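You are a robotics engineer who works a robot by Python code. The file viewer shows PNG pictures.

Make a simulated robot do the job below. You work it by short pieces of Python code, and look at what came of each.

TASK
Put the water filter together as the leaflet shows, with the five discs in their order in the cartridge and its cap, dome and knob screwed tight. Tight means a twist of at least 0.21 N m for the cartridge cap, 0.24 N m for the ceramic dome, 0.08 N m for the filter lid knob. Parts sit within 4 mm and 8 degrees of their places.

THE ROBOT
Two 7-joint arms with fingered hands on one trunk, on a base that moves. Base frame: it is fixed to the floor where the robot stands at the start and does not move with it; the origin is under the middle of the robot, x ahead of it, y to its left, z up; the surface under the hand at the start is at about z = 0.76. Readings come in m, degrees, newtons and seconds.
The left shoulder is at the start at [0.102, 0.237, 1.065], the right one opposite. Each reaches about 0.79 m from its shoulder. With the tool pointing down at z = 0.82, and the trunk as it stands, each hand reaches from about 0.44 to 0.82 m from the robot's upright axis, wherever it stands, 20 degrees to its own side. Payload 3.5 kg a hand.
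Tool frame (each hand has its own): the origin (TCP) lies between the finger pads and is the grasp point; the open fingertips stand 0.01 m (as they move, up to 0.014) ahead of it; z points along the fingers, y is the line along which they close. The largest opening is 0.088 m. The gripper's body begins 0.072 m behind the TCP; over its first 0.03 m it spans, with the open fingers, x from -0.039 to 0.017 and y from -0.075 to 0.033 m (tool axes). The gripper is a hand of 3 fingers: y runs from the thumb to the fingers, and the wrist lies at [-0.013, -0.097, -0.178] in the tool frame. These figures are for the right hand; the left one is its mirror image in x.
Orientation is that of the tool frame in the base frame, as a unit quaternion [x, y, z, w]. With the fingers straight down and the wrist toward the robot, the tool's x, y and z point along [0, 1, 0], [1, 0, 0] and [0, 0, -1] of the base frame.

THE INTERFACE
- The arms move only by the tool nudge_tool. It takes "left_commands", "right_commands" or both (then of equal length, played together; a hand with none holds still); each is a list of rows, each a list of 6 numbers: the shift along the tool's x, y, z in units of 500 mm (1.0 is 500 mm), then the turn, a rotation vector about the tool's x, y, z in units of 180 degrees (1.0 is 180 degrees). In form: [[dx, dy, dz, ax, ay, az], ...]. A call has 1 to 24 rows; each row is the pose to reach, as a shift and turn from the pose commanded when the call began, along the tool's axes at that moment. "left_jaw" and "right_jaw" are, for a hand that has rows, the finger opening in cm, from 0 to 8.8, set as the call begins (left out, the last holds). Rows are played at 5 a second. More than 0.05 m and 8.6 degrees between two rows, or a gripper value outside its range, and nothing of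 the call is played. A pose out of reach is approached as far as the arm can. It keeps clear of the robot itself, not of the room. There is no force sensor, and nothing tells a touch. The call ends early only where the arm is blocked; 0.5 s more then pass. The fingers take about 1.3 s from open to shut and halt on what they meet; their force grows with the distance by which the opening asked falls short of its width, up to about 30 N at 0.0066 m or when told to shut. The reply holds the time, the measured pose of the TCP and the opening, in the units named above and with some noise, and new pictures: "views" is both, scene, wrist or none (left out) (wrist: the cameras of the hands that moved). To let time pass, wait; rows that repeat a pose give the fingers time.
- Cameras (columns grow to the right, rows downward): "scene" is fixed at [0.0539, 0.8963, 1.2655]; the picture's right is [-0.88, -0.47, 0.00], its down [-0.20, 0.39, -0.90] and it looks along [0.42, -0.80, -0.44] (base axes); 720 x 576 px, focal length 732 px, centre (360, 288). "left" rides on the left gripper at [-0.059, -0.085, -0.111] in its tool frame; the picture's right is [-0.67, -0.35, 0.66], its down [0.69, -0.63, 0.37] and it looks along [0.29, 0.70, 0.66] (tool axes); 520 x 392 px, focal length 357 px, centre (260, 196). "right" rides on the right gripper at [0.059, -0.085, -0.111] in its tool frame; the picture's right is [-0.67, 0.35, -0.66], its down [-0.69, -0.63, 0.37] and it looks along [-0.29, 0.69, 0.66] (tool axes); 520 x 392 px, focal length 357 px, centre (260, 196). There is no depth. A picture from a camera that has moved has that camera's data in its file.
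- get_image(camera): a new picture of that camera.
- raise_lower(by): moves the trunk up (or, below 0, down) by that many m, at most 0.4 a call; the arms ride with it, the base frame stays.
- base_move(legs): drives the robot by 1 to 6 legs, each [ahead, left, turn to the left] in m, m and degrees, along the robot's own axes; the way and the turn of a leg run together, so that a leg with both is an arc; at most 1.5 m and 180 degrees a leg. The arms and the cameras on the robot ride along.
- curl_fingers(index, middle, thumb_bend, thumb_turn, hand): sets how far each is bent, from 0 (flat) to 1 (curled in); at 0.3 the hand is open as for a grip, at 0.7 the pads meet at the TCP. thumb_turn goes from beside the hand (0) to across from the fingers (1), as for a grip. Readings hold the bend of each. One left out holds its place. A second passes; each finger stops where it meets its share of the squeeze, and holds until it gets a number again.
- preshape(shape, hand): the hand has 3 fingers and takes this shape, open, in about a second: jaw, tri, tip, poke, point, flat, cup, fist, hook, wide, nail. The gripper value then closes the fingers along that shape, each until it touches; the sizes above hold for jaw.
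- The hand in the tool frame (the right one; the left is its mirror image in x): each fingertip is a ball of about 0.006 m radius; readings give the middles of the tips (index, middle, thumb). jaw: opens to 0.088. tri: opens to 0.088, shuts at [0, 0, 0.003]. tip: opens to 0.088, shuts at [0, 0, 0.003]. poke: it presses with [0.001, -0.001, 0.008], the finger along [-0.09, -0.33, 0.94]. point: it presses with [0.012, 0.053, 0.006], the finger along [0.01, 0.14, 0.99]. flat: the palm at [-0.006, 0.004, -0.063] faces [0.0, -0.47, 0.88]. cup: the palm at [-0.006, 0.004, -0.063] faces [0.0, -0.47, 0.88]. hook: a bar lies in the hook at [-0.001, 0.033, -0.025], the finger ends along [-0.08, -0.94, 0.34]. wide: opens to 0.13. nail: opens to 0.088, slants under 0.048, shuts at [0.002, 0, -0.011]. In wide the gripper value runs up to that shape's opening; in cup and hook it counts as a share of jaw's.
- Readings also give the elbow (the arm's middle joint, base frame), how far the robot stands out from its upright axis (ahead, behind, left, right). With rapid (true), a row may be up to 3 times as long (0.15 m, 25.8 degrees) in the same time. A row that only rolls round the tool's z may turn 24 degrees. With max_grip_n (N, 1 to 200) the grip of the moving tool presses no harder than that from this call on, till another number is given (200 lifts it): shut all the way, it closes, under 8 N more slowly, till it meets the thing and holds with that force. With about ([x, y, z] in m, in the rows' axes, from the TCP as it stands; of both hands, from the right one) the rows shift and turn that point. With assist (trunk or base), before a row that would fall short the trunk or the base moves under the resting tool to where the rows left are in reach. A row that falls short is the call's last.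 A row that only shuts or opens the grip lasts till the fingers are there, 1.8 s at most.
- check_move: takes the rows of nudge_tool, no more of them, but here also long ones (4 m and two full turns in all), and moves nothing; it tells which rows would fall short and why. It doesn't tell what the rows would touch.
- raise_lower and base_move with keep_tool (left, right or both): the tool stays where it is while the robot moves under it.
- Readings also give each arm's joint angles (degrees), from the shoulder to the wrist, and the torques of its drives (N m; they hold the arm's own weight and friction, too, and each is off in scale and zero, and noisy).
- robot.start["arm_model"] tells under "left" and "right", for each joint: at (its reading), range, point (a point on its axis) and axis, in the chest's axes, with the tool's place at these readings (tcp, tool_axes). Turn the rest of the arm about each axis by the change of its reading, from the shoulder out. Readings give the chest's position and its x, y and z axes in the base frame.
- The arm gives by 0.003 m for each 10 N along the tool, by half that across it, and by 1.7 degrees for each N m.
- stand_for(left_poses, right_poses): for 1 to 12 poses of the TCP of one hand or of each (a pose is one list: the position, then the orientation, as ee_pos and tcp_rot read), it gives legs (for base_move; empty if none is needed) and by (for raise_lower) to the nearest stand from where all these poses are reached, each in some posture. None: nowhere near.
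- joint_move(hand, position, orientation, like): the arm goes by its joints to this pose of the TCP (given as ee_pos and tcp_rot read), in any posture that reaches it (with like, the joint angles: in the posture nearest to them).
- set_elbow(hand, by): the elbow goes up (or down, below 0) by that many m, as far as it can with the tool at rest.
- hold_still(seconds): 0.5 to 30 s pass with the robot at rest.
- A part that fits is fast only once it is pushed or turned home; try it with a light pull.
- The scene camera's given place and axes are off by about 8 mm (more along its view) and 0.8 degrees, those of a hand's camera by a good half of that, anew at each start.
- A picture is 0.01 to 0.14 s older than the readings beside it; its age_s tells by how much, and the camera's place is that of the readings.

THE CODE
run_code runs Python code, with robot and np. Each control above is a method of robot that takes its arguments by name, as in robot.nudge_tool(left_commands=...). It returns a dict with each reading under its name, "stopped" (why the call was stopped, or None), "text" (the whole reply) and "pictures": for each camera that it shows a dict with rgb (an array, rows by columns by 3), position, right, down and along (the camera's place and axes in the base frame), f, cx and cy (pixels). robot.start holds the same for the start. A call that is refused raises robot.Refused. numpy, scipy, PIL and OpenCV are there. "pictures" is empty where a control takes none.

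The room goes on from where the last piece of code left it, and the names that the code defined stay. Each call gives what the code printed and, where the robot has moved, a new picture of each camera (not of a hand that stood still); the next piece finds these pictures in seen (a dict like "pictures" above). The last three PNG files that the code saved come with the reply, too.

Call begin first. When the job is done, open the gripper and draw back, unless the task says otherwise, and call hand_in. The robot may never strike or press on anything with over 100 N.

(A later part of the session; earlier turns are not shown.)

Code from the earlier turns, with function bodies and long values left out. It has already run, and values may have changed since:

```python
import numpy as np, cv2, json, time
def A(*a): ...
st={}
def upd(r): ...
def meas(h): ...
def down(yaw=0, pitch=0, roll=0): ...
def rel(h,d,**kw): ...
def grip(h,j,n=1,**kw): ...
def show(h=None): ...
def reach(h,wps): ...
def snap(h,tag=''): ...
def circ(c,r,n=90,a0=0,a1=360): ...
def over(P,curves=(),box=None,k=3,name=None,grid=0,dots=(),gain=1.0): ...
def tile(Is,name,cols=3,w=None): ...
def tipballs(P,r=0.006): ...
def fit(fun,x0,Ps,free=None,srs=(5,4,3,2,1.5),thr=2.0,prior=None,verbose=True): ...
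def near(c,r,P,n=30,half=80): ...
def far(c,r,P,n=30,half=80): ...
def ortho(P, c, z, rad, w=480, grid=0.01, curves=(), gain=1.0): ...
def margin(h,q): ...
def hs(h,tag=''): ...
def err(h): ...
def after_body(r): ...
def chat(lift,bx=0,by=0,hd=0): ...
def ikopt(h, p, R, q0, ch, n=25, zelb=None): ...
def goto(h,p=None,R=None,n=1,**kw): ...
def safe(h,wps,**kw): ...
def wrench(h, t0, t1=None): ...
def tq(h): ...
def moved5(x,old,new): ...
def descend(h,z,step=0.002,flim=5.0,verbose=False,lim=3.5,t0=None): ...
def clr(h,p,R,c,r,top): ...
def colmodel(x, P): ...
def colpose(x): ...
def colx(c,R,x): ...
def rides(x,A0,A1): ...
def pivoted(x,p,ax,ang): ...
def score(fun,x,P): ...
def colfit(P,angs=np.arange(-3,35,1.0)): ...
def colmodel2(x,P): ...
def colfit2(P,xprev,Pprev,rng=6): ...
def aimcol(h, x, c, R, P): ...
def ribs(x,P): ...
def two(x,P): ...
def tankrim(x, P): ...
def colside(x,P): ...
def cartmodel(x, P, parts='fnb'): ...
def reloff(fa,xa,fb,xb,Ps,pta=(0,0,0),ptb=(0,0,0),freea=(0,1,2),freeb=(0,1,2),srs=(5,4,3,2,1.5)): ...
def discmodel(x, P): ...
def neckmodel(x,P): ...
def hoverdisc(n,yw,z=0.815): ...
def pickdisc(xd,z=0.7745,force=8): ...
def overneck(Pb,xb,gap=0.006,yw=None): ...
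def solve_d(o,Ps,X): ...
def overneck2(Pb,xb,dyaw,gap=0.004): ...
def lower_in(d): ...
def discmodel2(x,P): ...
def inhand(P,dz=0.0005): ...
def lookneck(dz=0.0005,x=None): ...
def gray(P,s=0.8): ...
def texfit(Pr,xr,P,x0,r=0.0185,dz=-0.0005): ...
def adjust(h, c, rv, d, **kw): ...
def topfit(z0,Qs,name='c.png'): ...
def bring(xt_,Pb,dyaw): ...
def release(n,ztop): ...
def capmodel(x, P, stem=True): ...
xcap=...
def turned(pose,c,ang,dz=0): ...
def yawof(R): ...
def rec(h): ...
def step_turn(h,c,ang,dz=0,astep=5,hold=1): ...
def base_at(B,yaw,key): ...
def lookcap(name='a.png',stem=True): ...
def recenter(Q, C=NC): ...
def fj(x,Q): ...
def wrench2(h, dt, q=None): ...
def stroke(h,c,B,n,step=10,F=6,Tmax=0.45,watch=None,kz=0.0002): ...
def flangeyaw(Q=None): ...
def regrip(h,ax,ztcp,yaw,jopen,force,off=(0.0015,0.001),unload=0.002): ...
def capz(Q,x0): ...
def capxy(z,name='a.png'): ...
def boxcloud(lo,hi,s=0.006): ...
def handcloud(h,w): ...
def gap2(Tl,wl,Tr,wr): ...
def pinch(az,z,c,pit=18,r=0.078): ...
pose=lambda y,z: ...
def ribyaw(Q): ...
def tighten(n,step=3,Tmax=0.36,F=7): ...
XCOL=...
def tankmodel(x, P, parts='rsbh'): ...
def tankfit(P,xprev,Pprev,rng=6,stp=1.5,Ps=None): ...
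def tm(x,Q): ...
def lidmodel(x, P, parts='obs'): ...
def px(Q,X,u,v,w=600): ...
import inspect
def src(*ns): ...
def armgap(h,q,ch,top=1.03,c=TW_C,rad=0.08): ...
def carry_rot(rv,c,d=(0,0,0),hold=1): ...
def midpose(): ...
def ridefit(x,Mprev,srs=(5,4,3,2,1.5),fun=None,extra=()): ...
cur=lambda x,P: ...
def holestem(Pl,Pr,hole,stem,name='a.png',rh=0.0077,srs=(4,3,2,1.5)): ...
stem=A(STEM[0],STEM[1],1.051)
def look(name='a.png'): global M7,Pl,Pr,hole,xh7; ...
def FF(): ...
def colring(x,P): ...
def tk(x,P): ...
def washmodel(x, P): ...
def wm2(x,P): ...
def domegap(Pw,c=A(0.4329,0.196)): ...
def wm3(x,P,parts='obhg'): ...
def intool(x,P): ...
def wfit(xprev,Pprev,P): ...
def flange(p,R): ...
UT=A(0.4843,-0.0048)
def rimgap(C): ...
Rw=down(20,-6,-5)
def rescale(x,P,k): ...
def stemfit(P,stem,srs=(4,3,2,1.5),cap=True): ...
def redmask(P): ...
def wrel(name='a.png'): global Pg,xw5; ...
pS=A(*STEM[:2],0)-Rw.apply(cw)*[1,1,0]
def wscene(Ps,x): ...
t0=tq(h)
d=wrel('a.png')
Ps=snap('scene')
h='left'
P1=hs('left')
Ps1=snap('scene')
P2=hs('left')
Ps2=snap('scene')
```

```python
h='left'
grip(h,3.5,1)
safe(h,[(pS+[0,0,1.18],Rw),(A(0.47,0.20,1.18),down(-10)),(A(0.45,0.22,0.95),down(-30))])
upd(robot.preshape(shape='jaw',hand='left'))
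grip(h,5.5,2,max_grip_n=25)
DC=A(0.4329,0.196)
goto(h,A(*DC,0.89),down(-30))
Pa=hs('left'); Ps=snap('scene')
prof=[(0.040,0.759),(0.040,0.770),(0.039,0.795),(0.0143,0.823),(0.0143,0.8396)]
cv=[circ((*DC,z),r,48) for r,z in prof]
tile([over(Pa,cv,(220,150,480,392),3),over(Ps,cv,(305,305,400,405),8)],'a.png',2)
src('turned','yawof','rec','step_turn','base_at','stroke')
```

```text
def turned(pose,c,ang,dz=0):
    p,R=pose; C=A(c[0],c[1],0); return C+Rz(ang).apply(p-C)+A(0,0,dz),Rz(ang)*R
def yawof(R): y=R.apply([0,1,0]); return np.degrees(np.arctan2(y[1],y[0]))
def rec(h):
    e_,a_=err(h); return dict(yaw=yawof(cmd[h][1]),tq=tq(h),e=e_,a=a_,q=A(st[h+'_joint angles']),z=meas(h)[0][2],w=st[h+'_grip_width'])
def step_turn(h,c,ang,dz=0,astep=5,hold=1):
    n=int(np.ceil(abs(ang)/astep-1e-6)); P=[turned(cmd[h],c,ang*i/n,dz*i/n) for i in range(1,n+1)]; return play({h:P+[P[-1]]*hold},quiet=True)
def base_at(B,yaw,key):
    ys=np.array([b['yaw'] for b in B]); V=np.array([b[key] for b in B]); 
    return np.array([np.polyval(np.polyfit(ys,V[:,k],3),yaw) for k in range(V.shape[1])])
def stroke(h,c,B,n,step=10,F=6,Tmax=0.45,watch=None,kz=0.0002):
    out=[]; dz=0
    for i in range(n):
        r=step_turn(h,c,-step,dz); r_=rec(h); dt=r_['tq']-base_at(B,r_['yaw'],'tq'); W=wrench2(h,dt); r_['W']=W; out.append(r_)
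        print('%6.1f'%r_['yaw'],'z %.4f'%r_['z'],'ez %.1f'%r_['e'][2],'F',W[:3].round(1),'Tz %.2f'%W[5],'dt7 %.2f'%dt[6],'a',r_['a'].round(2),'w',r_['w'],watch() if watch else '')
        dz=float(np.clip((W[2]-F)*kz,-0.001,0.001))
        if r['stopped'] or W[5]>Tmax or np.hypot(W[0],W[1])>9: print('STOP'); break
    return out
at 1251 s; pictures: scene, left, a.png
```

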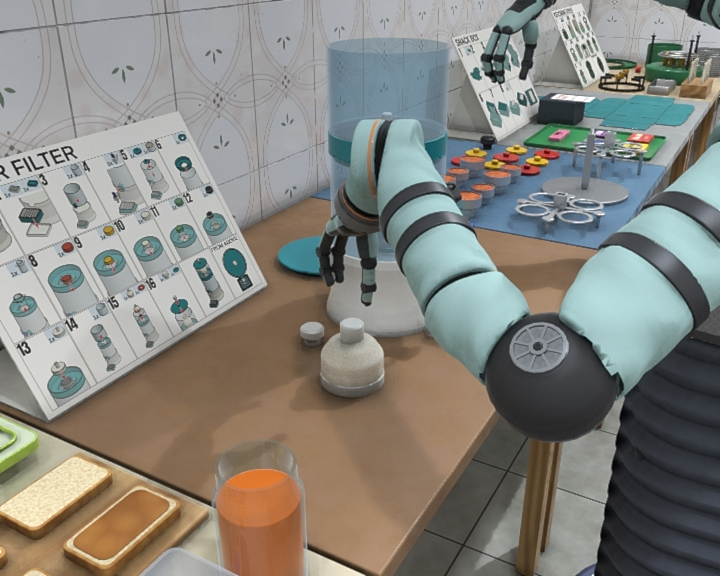

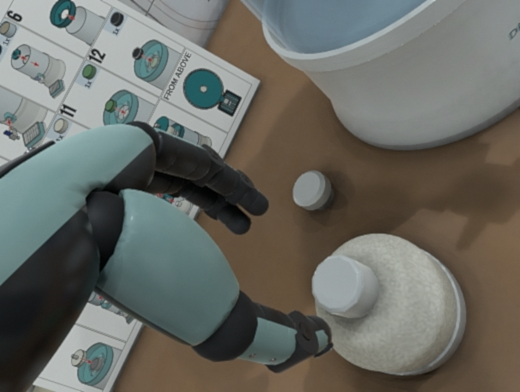

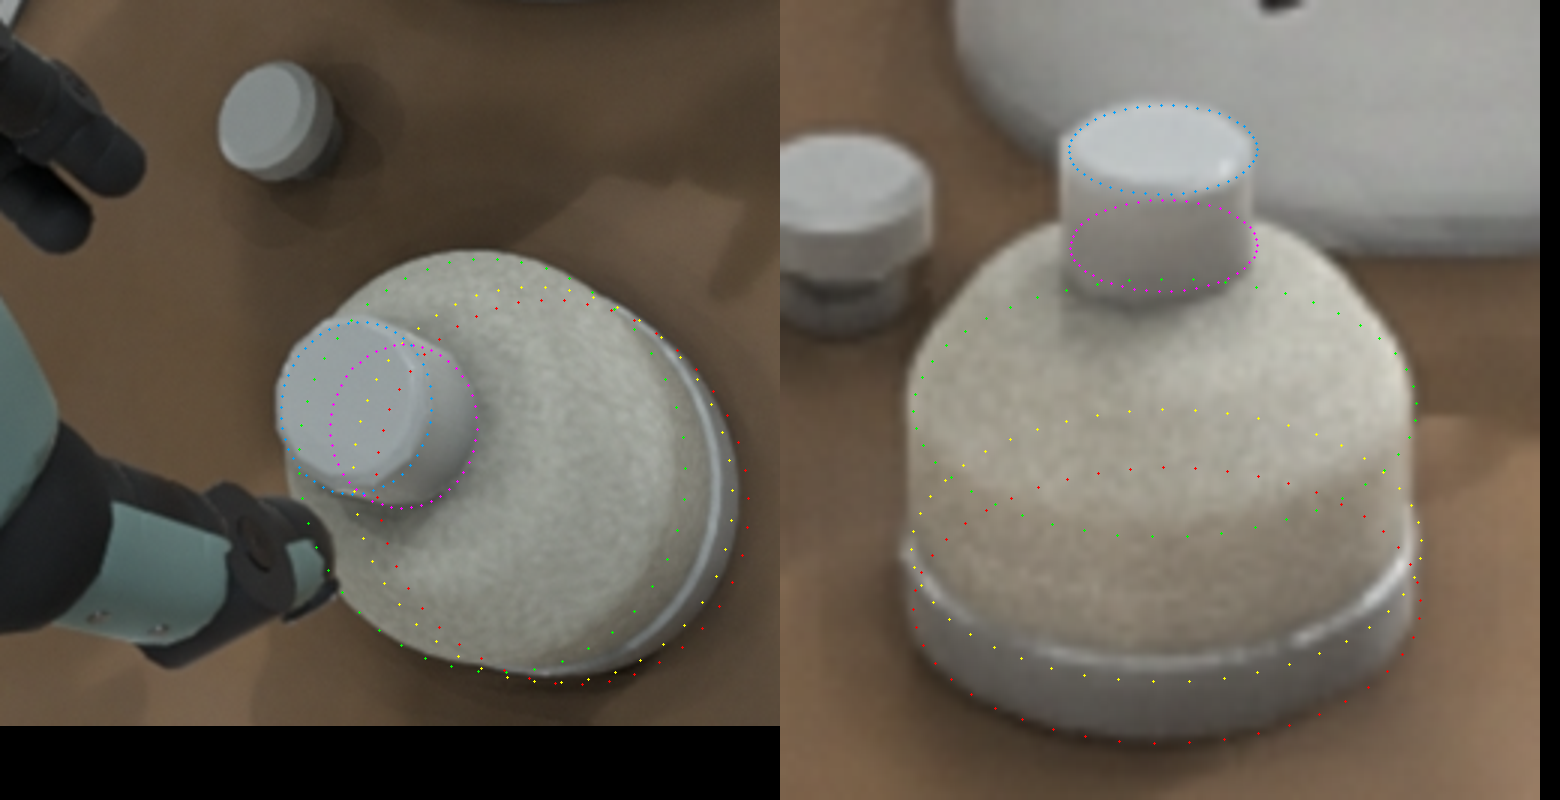

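```python
show('left')
def domemodel(x,P,parts='brnsw'): # cx cy zbottom rx ry yaw | rring hring rnub htop rbody
    c,R=colpose(x); rr,hr,rn,ht,rb=x[6:11]; cam=R.inv().apply(P['position']-c); Q={'position':cam}; a=np.arctan2(cam[1],cam[0]); D=np.hypot(cam[0],cam[1]); out=[]
    if 'b' in parts: out.append(near((0,0,0.0005),rr-0.0003,Q,40,68))
    if 'r' in parts: out.append(near((0,0,hr),rb,Q,40,62))
    if 'n' in parts: out.append(far((0,0,ht-0.0005),rn-0.0005,Q,24,90))
    for s_ in(-1,1):
        if 's' in parts:
            b=a+s_*np.arccos(min(.99,rn/D)); e_=A(np.cos(b),np.sin(b),0)*rn; out.append(np.linspace(e_+A(0,0,ht-0.014),e_+A(0,0,ht-0.003),8))
        if 'w' in parts:
            b=a+s_*np.arccos(min(.99,rb/D)); e_=A(np.cos(b),np.sin(b),0)*rb; out.append(np.linspace(e_+A(0,0,hr+0.003),e_+A(0,0,0.036),12))
    return [c+R.apply(o) for o in out]
xd=fit(domemodel,[0.434,0.196,0.759,0,0,0,0.040,0.015,0.0145,0.0806,0.039],[Pa],free=[0,1,6,7,8,9,10],srs=(4,3,2,1.5),prior=[.003,.003,1,1,1,1,.002,.003,.002,.003,.002])
xds=fit(domemodel,xd,[Ps],free=[0,1,7,9],srs=(3,2,1.5),prior=[.003,.003,1,1,1,1,.002,.003,.002,.003,.002])
tile([over(Pa,domemodel(xd,Pa),(260,180,480,392),4),over(Ps,domemodel(xds,Ps),(305,305,400,405),8)],'a.png',2)
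yaws=list(range(50,-131,-10))
for bx,by,L in [(-0.061,-0.017,0.08),(-0.061,-0.017,0.15),(-0.061,-0.017,0.2),(-0.10,-0.017,0.15),(-0.10,-0.05,0.15),(-0.08,-0.08,0.15),(-0.08,0.04,0.15)]:
    ch=chat(L,bx,by); res={}
    for seq in (list(range(-30,61,10)),list(range(-30,-141,-10))):
        q=A(80,45,-50,85,120,-100,50); 
        for y in seq:
            q,ok=ikopt('left',A(0.485,-0.0056,1.115),down(y),q,ch,n=8)
            if not ok: break
            res[y]=(int(margin('left',q).min()),int(q[3]))
    q,ok=ikopt('left',A(0.485,-0.0056,1.23),down(0),A(80,45,-50,85,120,-100,90),ch,n=8)
    print(bx,by,L,ok,[(y,*res[y]) for y in sorted(res) if y%20==0])
```

```text
left p [0.4348 0.196  0.8898] err mm [ 1.9  0.  -0.2] aerr [-0.17  0.3  -0.41] w 0.0536 q [32.4, 50.2, -20.3, 115.9, 77.9, -89.4, 40.5] elb [0.1467, 0.4293, 0.9808]
   n 143 med 0.21 [0.4345 0.1953 0.759  0.     0.     0.     0.04   0.0133 0.015  0.081  0.04  ]
   n 154 med 0.16 [0.4345 0.1955 0.759  0.     0.     0.     0.04   0.012  0.015  0.0807 0.04  ]
-0.061 -0.017 0.08 True [(-120, 15, 45), (-100, 29, 62), (-80, 41, 75), (-60, 51, 85), (-40, 52, 91), (-20, 49, 94), (0, 50, 93), (20, 42, 87), (40, 27, 78), (60, 15, 66)]
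-0.061 -0.017 0.15 True [(-120, 27, 38), (-100, 38, 58), (-80, 48, 72), (-60, 58, 83), (-40, 53, 90), (-20, 50, 93), (0, 52, 91), (20, 42, 86), (40, 28, 77), (60, 16, 63)]
-0.061 -0.017 0.2 True [(-120, 26, 28), (-100, 42, 52), (-80, 50, 68), (-60, 58, 79), (-40, 56, 87), (-20, 53, 90), (0, 54, 89), (20, 42, 83), (40, 27, 73), (60, 17, 59)]
-0.1 -0.017 0.15 True [(-100, 32, 34), (-80, 46, 56), (-60, 54, 69), (-40, 60, 78), (-20, 59, 81), (0, 56, 80), (20, 50, 74), (40, 34, 64), (60, 21, 47)]
-0.1 -0.05 0.15 True [(-100, 37, 39), (-80, 48, 59), (-60, 56, 72), (-40, 62, 81), (-20, 58, 85), (0, 58, 85), (20, 51, 80), (40, 33, 70), (60, 21, 56)]
-0.08 -0.08 0.15 True [(-120, 22, 33), (-100, 34, 54), (-80, 45, 69), (-60, 55, 81), (-40, 54, 89), (-20, 50, 93), (0, 49, 94), (20, 48, 90), (40, 31, 82), (60, 19, 70)]
-0.08 0.04 0.15 True [(-100, 34, 37), (-80, 44, 58), (-60, 51, 70), (-40, 54, 77), (-20, 53, 79), (0, 48, 77), (20, 43, 69), (40, 31, 56), (60, 18, 35)]
at 1251 s; pictures: a.png
```

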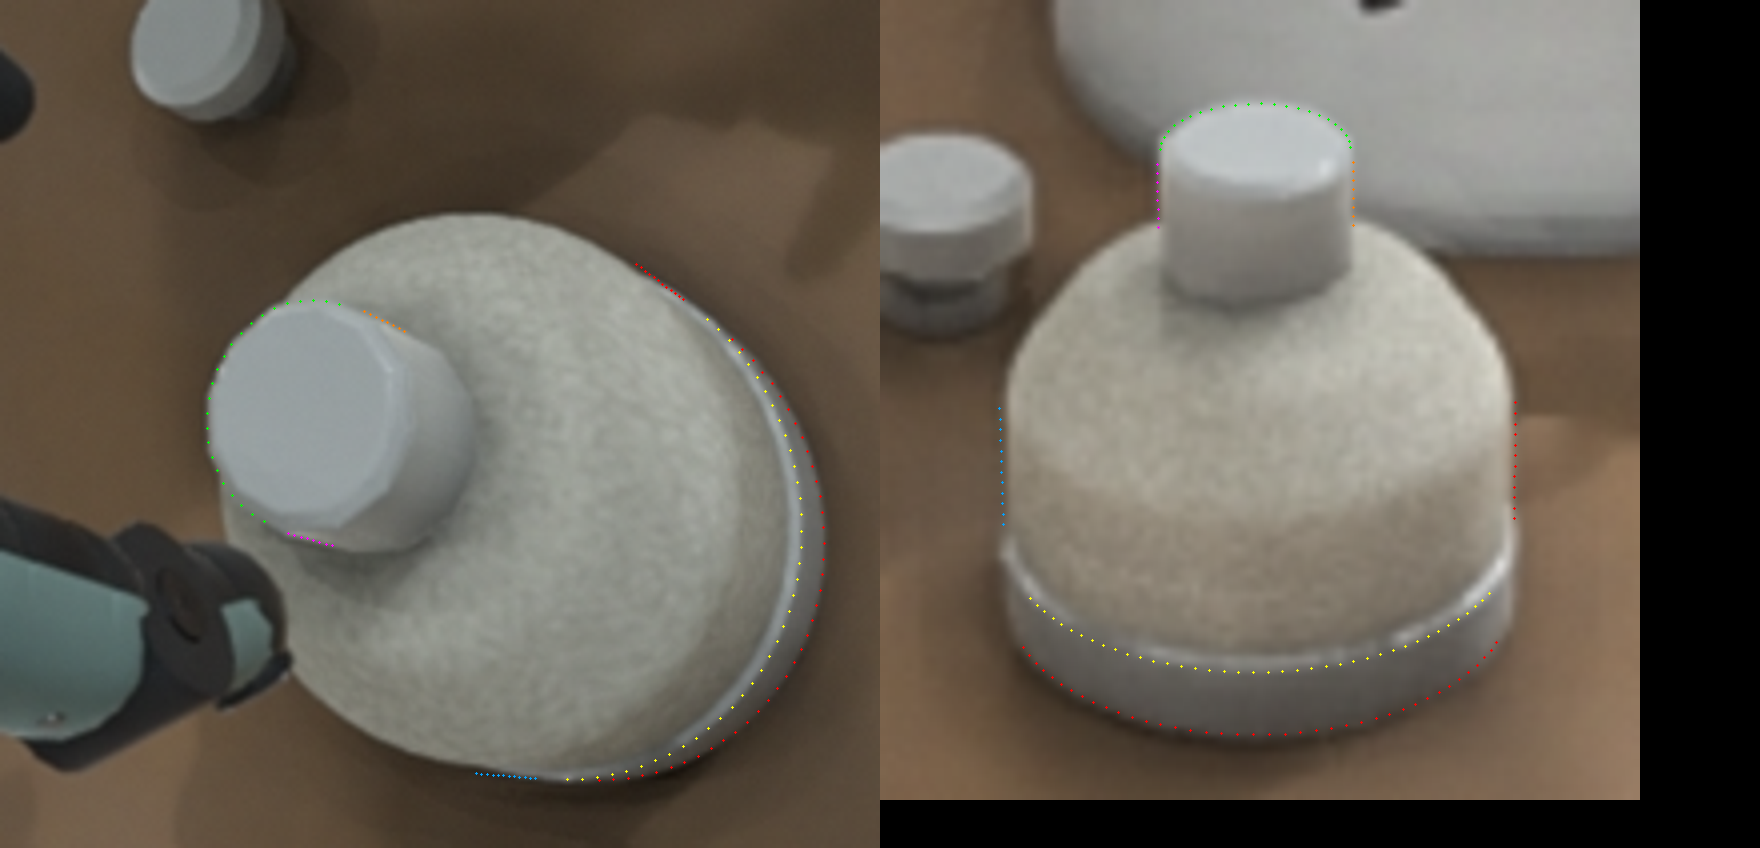

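```python
after_body(robot.raise_lower(by=0.07))
def campose(h,target,az,el,dist,u,v,yaws=range(-40,100,5),pits=range(0,41,5)):
    # tool pose with the camera at (az,el,dist) from target; target near pixel (u,v)
    sg=1 if h=='right' else -1; off=A(0.059*sg,-0.085,-0.111); ri=A(-0.67,0.35*sg,-0.66*sg); dn=A(-0.69*sg,-0.63,0.37); al=A(-0.29*sg,0.69,0.66)
    C=A(target)+dist*A(np.cos(np.radians(el))*np.cos(np.radians(az)),np.cos(np.radians(el))*np.sin(np.radians(az)),np.sin(np.radians(el))); best=None
    for y in yaws:
        for p_ in pits:
            R=down(y,p_); d=R.inv().apply(A(target)-C); uu=260+357*(d@ri)/(d@al); vv=196+357*(d@dn)/(d@al); e=np.hypot(uu-u,vv-v)+p_*1.0
            if d@al>0 and (best is None or e<best[0]): best=(e,C-R.apply(off),R,y,p_,uu,vv)
    print('yaw,pitch,u,v',np.round(best[3:]),'tcp',best[1].round(3)); return best[1],best[2]
pV,RV=campose('right',A(0.485,-0.0056,1.06),-145,14,0.23,190,130)
Cw=pV+RV.apply(handcloud('right',0.01)); print('gap to tower',(np.hypot(*(Cw[:,:2]-UT).T)-0.08).min(),'tap',np.linalg.norm(Cw-A(0.35,0.005,0.92),axis=1).min())
print(reach('right',[(pV,RV)])); show()
```

```text
yaw,pitch,u,v [ 35.  30. 183. 123.] tcp [ 0.442 -0.108  1.062]
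gap to tower -0.004925508299008591 tap 0.18221089671630522
(True, 'every row is in reach\nright fingertips at the last pose, as now bent (base frame): [[0.458, -0.09, 1.071], [0.466, -0.103, 1.071], [0.425, -0.119, 1.048]]')
left p [0.4338 0.1969 0.9577] err mm [0. 0. 0.] aerr [0. 0. 0.] w 0.0536 q [40.4, 60.6, -39.2, 111.0, 76.7, -71.0, 41.1] elb [0.1484, 0.4582, 1.1147]
right p [ 0.3882 -0.248   1.1412] err mm [0. 0. 0.] aerr [0. 0. 0.] w 0.0356 q [61.1, 80.7, -37.9, 111.9, 129.0, -79.6, 8.1] elb [0.1373, -0.5177, 1.2491]
at 1252 s; pictures: scene, right, left
```

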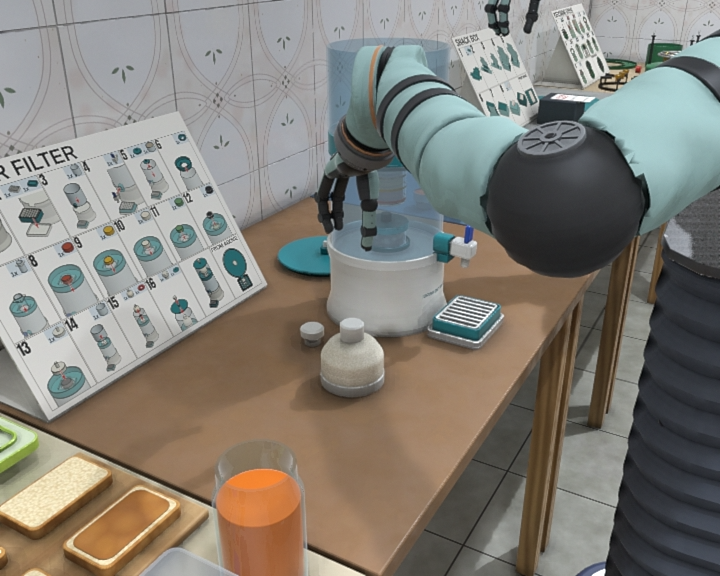

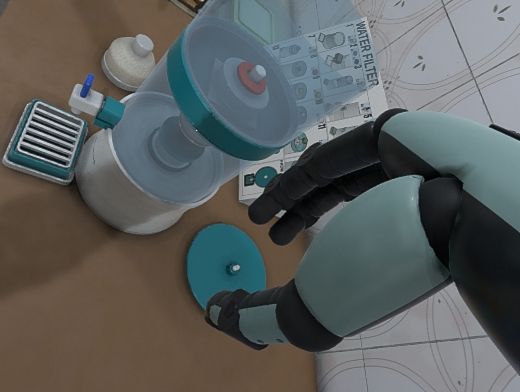

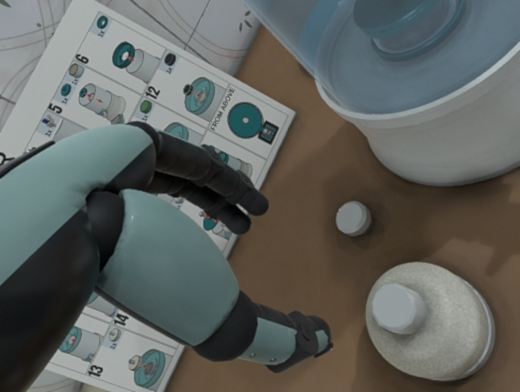

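```python
for az,el,dist,u,v in[(-140,14,0.26,165,110),(-135,14,0.26,160,100),(-135,12,0.25,150,90)]:
    pV,RV=campose('right',A(0.485,-0.0056,1.06),az,el,dist,u,v)
    Cw=pV+RV.apply(handcloud('right',0.02)); g=(np.hypot(*(Cw[:,:2]-UT).T)-0.08).min()
    print('gap to tower',g,reach('right',[(pV,RV)])[0],'hands',[round(gap2((A(0.485,-0.0056,1.11),down(y)),0.06,(pV,RV),0.02),3) for y in(40,20,0,-30,-90)])
    if g>0.03: break
safe('right',[(pV+[-0.02,-0.04,0.03],RV),(pV,RV)],jaw=2.0)
Pr=hs('right'); over(Pr,[circ(stem,0.007,24)],k=2,name='a.png'); show('right')
```

```text
yaw,pitch,u,v [ 35.  30. 159.  98.] tcp [ 0.431 -0.142  1.069]
gap to tower 0.03079041274589664 True hands [np.float64(0.047), np.float64(0.043), np.float64(0.065), np.float64(0.097), np.float64(0.064)]
right p [ 0.4309 -0.1411  1.0685] err mm [-0.4482  0.9347 -0.7709] aerr [-0.03  0.39  0.33] w 0.0184 q [39.3, 60.5, -35.2, 127.3, 50.9, -53.4, 53.4] elb [0.1413, -0.4887, 1.1157]
at 1254 s; pictures: scene, right, a.png
```

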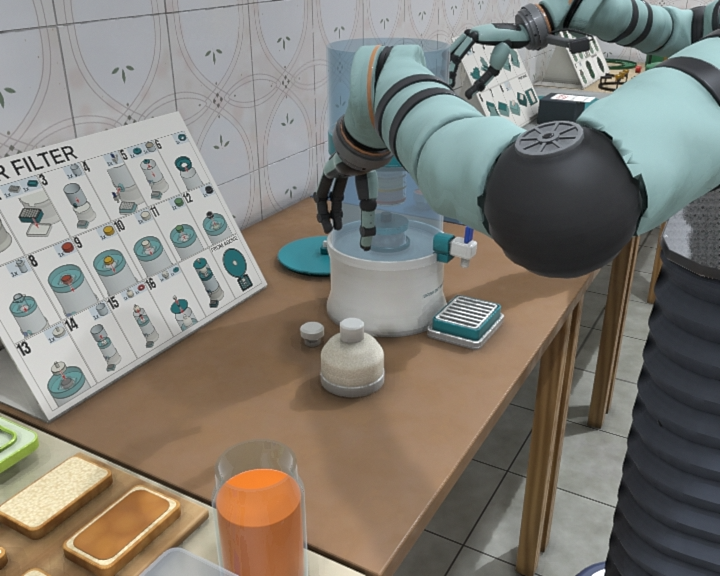

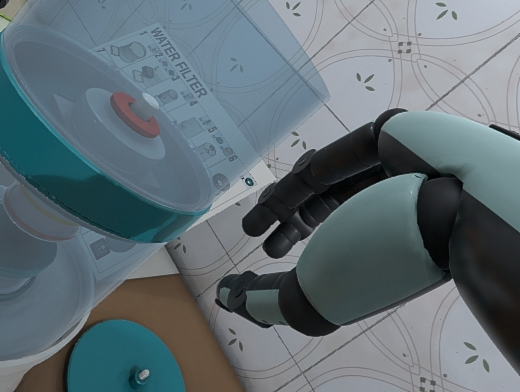

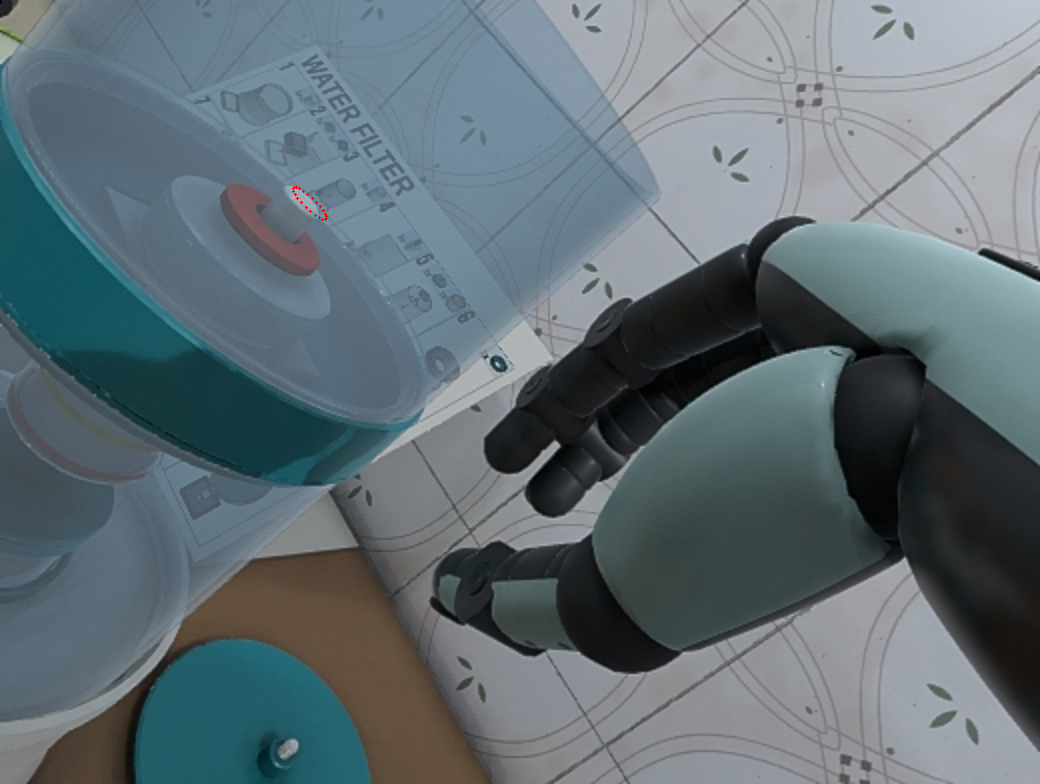

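```python
h='left'
AXD=A(0.4848,-0.0052)
W=[(A(0.45,0.20,1.19),down(-10)),(A(*AXD,1.19),down(20)),(A(*AXD,1.116),down(45))]
safe(h,W,jaw=4.5); goto(h,*W[-1])
step_turn(h,AXD,-5)
BD=[rec(h)]
for i in range(15):
    r=step_turn(h,AXD,-10); BD.append(rec(h))
    if r['stopped']: break
for b in BD: print('%5.0f'%b['yaw'],b['q'].round(),b['tq'].round(2),b['e'].round(1),b['a'].round(2))
res=np.array([wrench2(h,b['tq']-base_at(BD,b['yaw'],'tq'),b['q']) for b in BD]); print(res.std(0).round(3))
```

```text
40 [ 104.   25.  -81.   78.  113. -125.  155.] [16.85  2.78  7.34 -1.89 -0.41 -0.16 -0.04] [2.  1.2 0.3] [0.15 0.06 0.1 ]
   30 [ 102.   29.  -77.   83.  107. -122.  145.] [16.33  3.03  7.82 -1.14 -0.36 -0.16  0.  ] [2.  0.6 1.6] [ 0.14 -0.21  0.41]
   20 [  98.   31.  -73.   87.  100. -118.  134.] [17.53  2.39  8.04 -1.22 -0.33 -0.16  0.01] [1.1 0.7 0.5] [ 0.41 -0.01  0.36]
   10 [  95.   33.  -69.   91.   95. -112.  122.] [16.9   2.23  8.3  -0.75 -0.34 -0.11  0.01] [1.2 0.2 1.5] [ 0.18 -0.15 -0.02]
   -0 [  92.   35.  -65.   92.   91. -107.  109.] [16.47  2.13  8.56 -0.57 -0.37 -0.02 -0.03] [2.3 1.2 1.8] [ 0.08 -0.08  0.32]
  -10 [  88.   37.  -62.   94.   89. -100.   95.] [16.44  2.67  8.64 -0.14 -0.34  0.03  0.01] [0.7 0.4 0.2] [-0.18 -0.15  0.18]
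  -20 [ 86.  38. -59.  94.  89. -95.  82.] [16.6   2.04  8.32  0.16 -0.35  0.09 -0.01] [0.4 0.8 0.3] [0.19 0.13 0.3 ]
  -30 [ 83.  38. -56.  93.  90. -90.  67.] [16.33  2.06  8.32  0.18 -0.17  0.12 -0.05] [1.3 1.6 1.8] [-0.11  0.2   0.26]
  -40 [ 82.  38. -53.  91.  94. -87.  53.] [17.36  2.19  8.59  0.7  -0.1   0.11 -0.05] [ 1.9 -1.   0.8] [0.11 0.3  0.31]
  -50 [ 80.  38. -50.  88.  99. -85.  38.] [16.67  2.33  8.4   1.24 -0.06  0.21 -0.03] [ 1.  -0.5  0.8] [-0.29  0.14  0.24]
  -60 [ 79.  36. -48.  84. 106. -86.  25.] [17.87  2.33  7.99  1.29 -0.06  0.19  0.03] [ 0.5 -0.4  0.7] [-0.03  0.11 -0.09]
  -70 [ 79.  35. -46.  80. 112. -89.  12.] [18.2   2.27  7.55  1.4   0.05  0.19  0.02] [ 1.  -0.2  0.6] [-0.15  0.21 -0.08]
  -80 [ 80.  32. -44.  74. 119. -94.   1.] [17.83  2.35  7.23  1.56  0.08  0.24 -0.04] [ 1.  -0.3  0.9] [0.11 0.01 0.21]
  -90 [  81.   30.  -43.   68.  126. -100.   -9.] [18.95  2.77  6.91  2.3   0.2   0.15 -0.01] [1.2 0.  0.6] [0.   0.23 0.23]
 -100 [  83.   27.  -42.   60.  132. -107.  -18.] [19.24  3.11  6.12  2.55  0.17  0.22  0.  ] [1.3 0.5 0.7] [0.   0.   0.13]
 -110 [  85.   24.  -42.   52.  139. -116.  -26.] [18.7   3.01  5.68  2.88  0.19  0.22  0.  ] [1.3 0.2 0.6] [0.13 0.09 0.19]
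[0.429 0.264 0.435 0.024 0.013 0.039]
at 1274 s; pictures: scene, left
```

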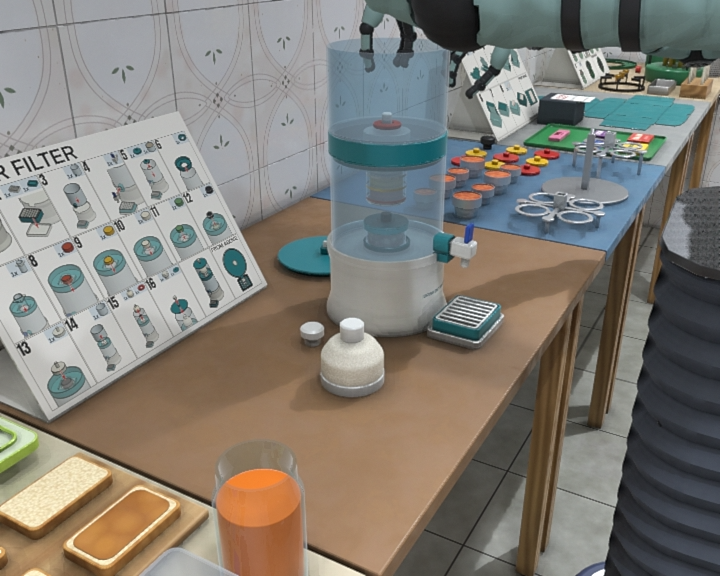

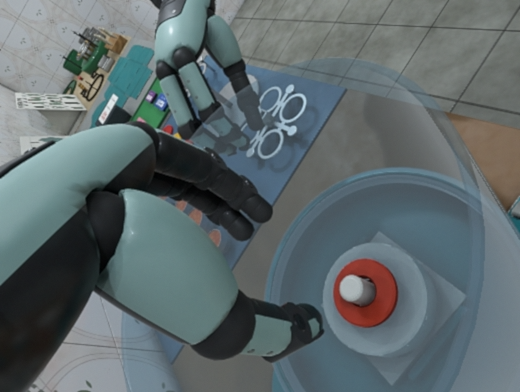

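```python
h='left'; Qs=[hs('left')]
for a in (75,70):
    step_turn(h,AXD,a,astep=8); Qs.append(hs('left'))
Qr=hs('right')
def stemtop(x,P):
    s=A(x[:3]); cam=P['position']-s; a=np.arctan2(cam[1],cam[0]); out=[far(s-[0,0,0.001],0.007,P,20,85)]
    for s_ in(-1,1):
        e=A(np.cos(a+s_*1.52),np.sin(a+s_*1.52),0)*0.007; out.append(np.linspace(s+e-[0,0,0.003],s+e-[0,0,0.012],10))
    out.append(circ(s-[0,0,0.0225],xcap[6]-0.0003,70)); return out
for Q in Qs: fit(stemtop,stem,[Q],free=[0,1],srs=(4,3,2,1.5),thr=1.0)
xst=fit(stemtop,stem,Qs,srs=(4,3,2,1.5),thr=1.0)
print(XCOL if 'XCOL' in globals() else None); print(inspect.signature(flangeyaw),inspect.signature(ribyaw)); src('cartmodel')
tile([ortho(Q,xst,1.0085,0.07,w=560,gain=1.5) for Q in Qs+[Qr]],'a.png',2)
```

```text
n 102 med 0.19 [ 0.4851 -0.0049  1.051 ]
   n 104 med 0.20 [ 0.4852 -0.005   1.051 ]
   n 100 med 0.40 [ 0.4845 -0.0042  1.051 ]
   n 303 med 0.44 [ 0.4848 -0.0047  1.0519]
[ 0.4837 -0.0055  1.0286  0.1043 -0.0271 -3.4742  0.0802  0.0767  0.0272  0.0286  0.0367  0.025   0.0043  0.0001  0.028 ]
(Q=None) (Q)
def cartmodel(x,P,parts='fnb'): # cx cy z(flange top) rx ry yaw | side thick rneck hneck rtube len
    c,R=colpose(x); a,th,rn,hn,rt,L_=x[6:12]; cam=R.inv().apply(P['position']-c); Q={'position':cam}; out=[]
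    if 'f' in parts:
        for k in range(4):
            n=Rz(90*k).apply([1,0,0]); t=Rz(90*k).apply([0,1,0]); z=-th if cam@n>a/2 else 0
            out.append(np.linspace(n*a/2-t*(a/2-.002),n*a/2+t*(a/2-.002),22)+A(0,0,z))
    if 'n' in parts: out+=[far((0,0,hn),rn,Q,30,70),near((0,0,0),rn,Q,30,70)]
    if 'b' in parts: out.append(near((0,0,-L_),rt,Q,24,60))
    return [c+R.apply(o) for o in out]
at 1278 s; pictures: scene, left, a.png
```

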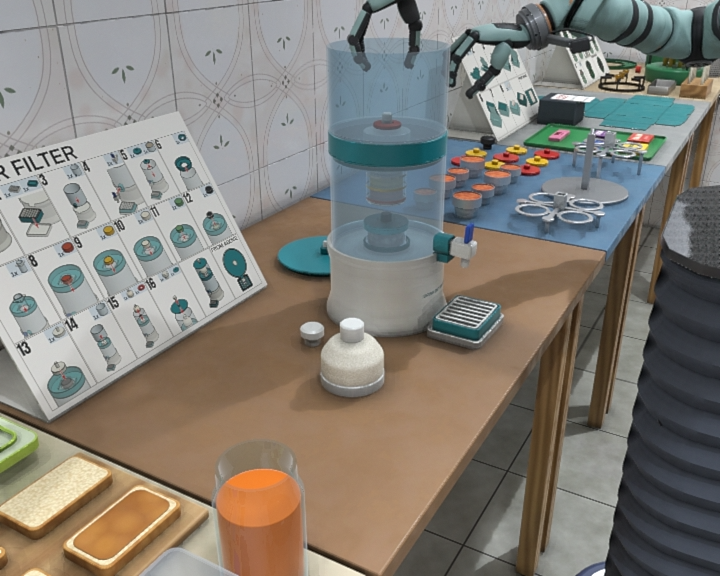

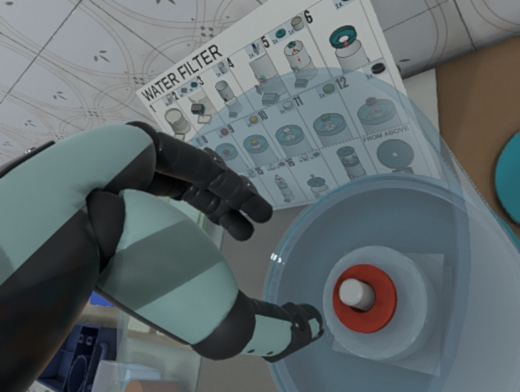

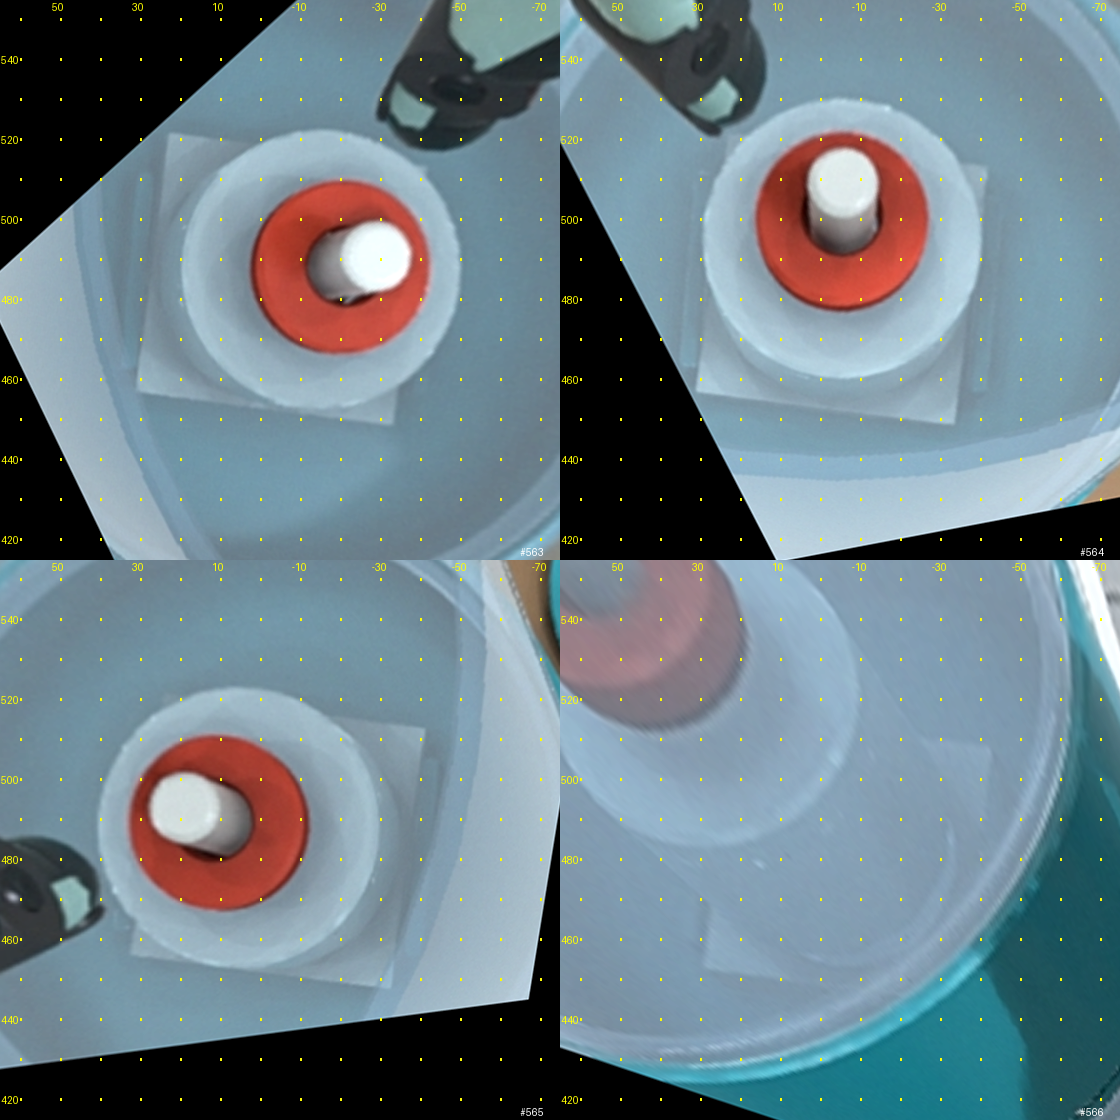

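```python
h='left'
AXD=xst[:2].copy(); stem=A(*AXD,1.0515); DC=xd[:2].copy()
Rd=down(-30); pd=A(*DC,0.8345)+Rd.apply([-0.0012,-0.0003,0])
safe(h,[(A(*AXD,1.19),down(20)),(A(0.45,0.20,1.19),down(-20)),(pd+[0,0,0.10],Rd),(pd+[0,0,0.03],Rd)],jaw=5.0)
goto(h,pd+[0,0,0.022],Rd)
Pa=hs('left'); xd1=fit(domemodel,xd,[Pa],free=[0,1],srs=(4,3,2,1.5))
pd=A(*xd1[:2],0.8345)+Rd.apply([-0.0012,-0.0003,0])
goto(h,pd+[0,0,0.008],Rd); descend(h,0.8345,step=0.004,flim=4); goto(h,pd,Rd)
Pa=hs('left'); xd1=fit(domemodel,xd1,[Pa],free=[0,1],srs=(4,3,2,1.5)); Ps=snap('scene')
print('axis in tool',intool(xd1,Pa)[0].round(4))
tile([over(Pa,domemodel(xd1,Pa)+tipballs(Pa),(180,150,440,392),3),over(Ps,domemodel(xd1,Ps),(305,290,400,405),7)],'a.png',2)
```

```text
n 116 med 0.22 [0.4334 0.1961 0.759  0.     0.     0.     0.04   0.0133 0.015  0.081  0.04  ]
at [0.4312 0.1956 0.8347] e [-1.3  0.4  0.2]
   n 106 med 0.20 [0.434  0.1961 0.759  0.     0.     0.     0.04   0.0133 0.015  0.081  0.04  ]
axis in tool [ 0.0015 -0.      0.0733]
at 1288 s; pictures: scene, left, a.png
```

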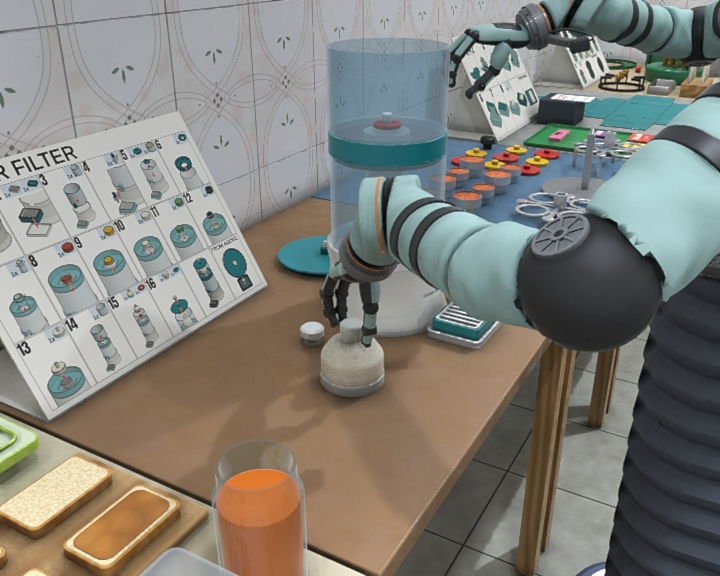

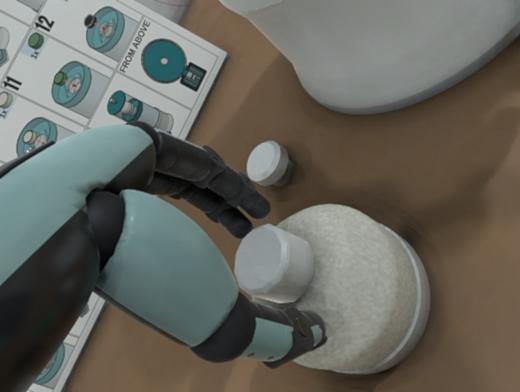

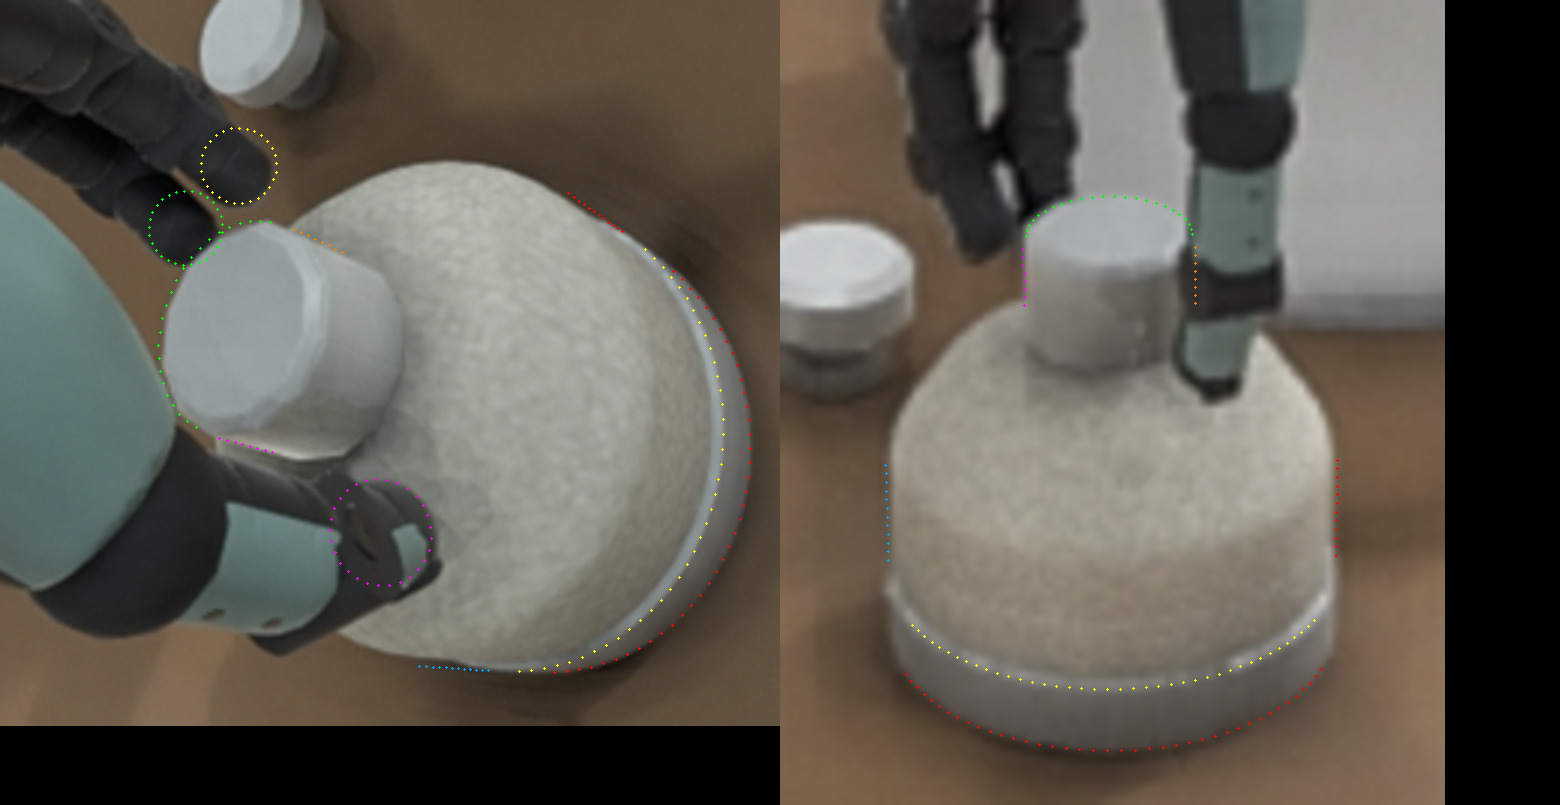

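```python
h='left'
def dfit(xprev,Pprev,P,extra=(),srs=(5,4,3,2,1.5),parts='brnsw'):
    x=fit(lambda x,P:domemodel(x,P,parts),rides(xprev,Pprev['meas'],P['meas']),[P,*extra],free=range(5),srs=srs,verbose=False,prior=[.003,.003,.003,4,4]+[1]*6)
    c,n=intool(x,P); print('dome',x[:5].round(4),'med %.2f n %d'%(fit.med,fit.n),'tool',c.round(4),n.round(3),'w',st['left_grip_width']); return x
grip(h,0,2,max_grip_n=25); print(st['left_grip_width'],st['left_fingertips']); t0=tq(h)
Pb=hs('left'); xd2=dfit(xd1,Pa,Pb)
rel(h,(0,0,0.012),step=0.006,hold=2,quiet=True); print(wrench(h,t0)[:3].round(1))
Pc=hs('left'); xd3=dfit(xd2,Pb,Pc)
upd(robot.hold_still(seconds=6))
Pd=hs('left'); xd4=dfit(xd3,Pc,Pd); Ps=snap('scene'); print(st['left_fingertips'])
tile([over(Pd,domemodel(xd4,Pd)+tipballs(Pd),(180,150,440,392),3),over(Ps,domemodel(xd4,Ps),(305,285,400,400),7)],'a.png',2)
```

```text
0.0232 [[-0.0048, 0.0158, 0.0026], [0.0096, 0.0165, 0.0036], [-0.0012, -0.0188, 0.0017]]
dome [ 0.433   0.196   0.7602 -0.5779 -0.2112] med 0.12 n 108 tool [ 0.0012 -0.0009  0.072 ] [ 0.009 -0.007 -1.   ] w 0.0232
[-0.1  0.3 -2. ]
dome [0.4316 0.1981 0.7709 0.2418 1.8139] med 0.17 n 109 tool [ 0.0015 -0.0013  0.0757] [ 0.014  0.03  -0.999] w 0.0197
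dome [0.4324 0.2016 0.7702 1.824  2.279 ] med 0.26 n 112 tool [ 0.0049 -0.0025  0.0762] [-0.006  0.051 -0.999] w 0.0186
[[-0.0006, 0.0157, 0.0025], [0.0115, 0.0155, 0.0029], [0.0024, -0.0189, 0.0022]]
at 1297 s; pictures: scene, left, a.png
```

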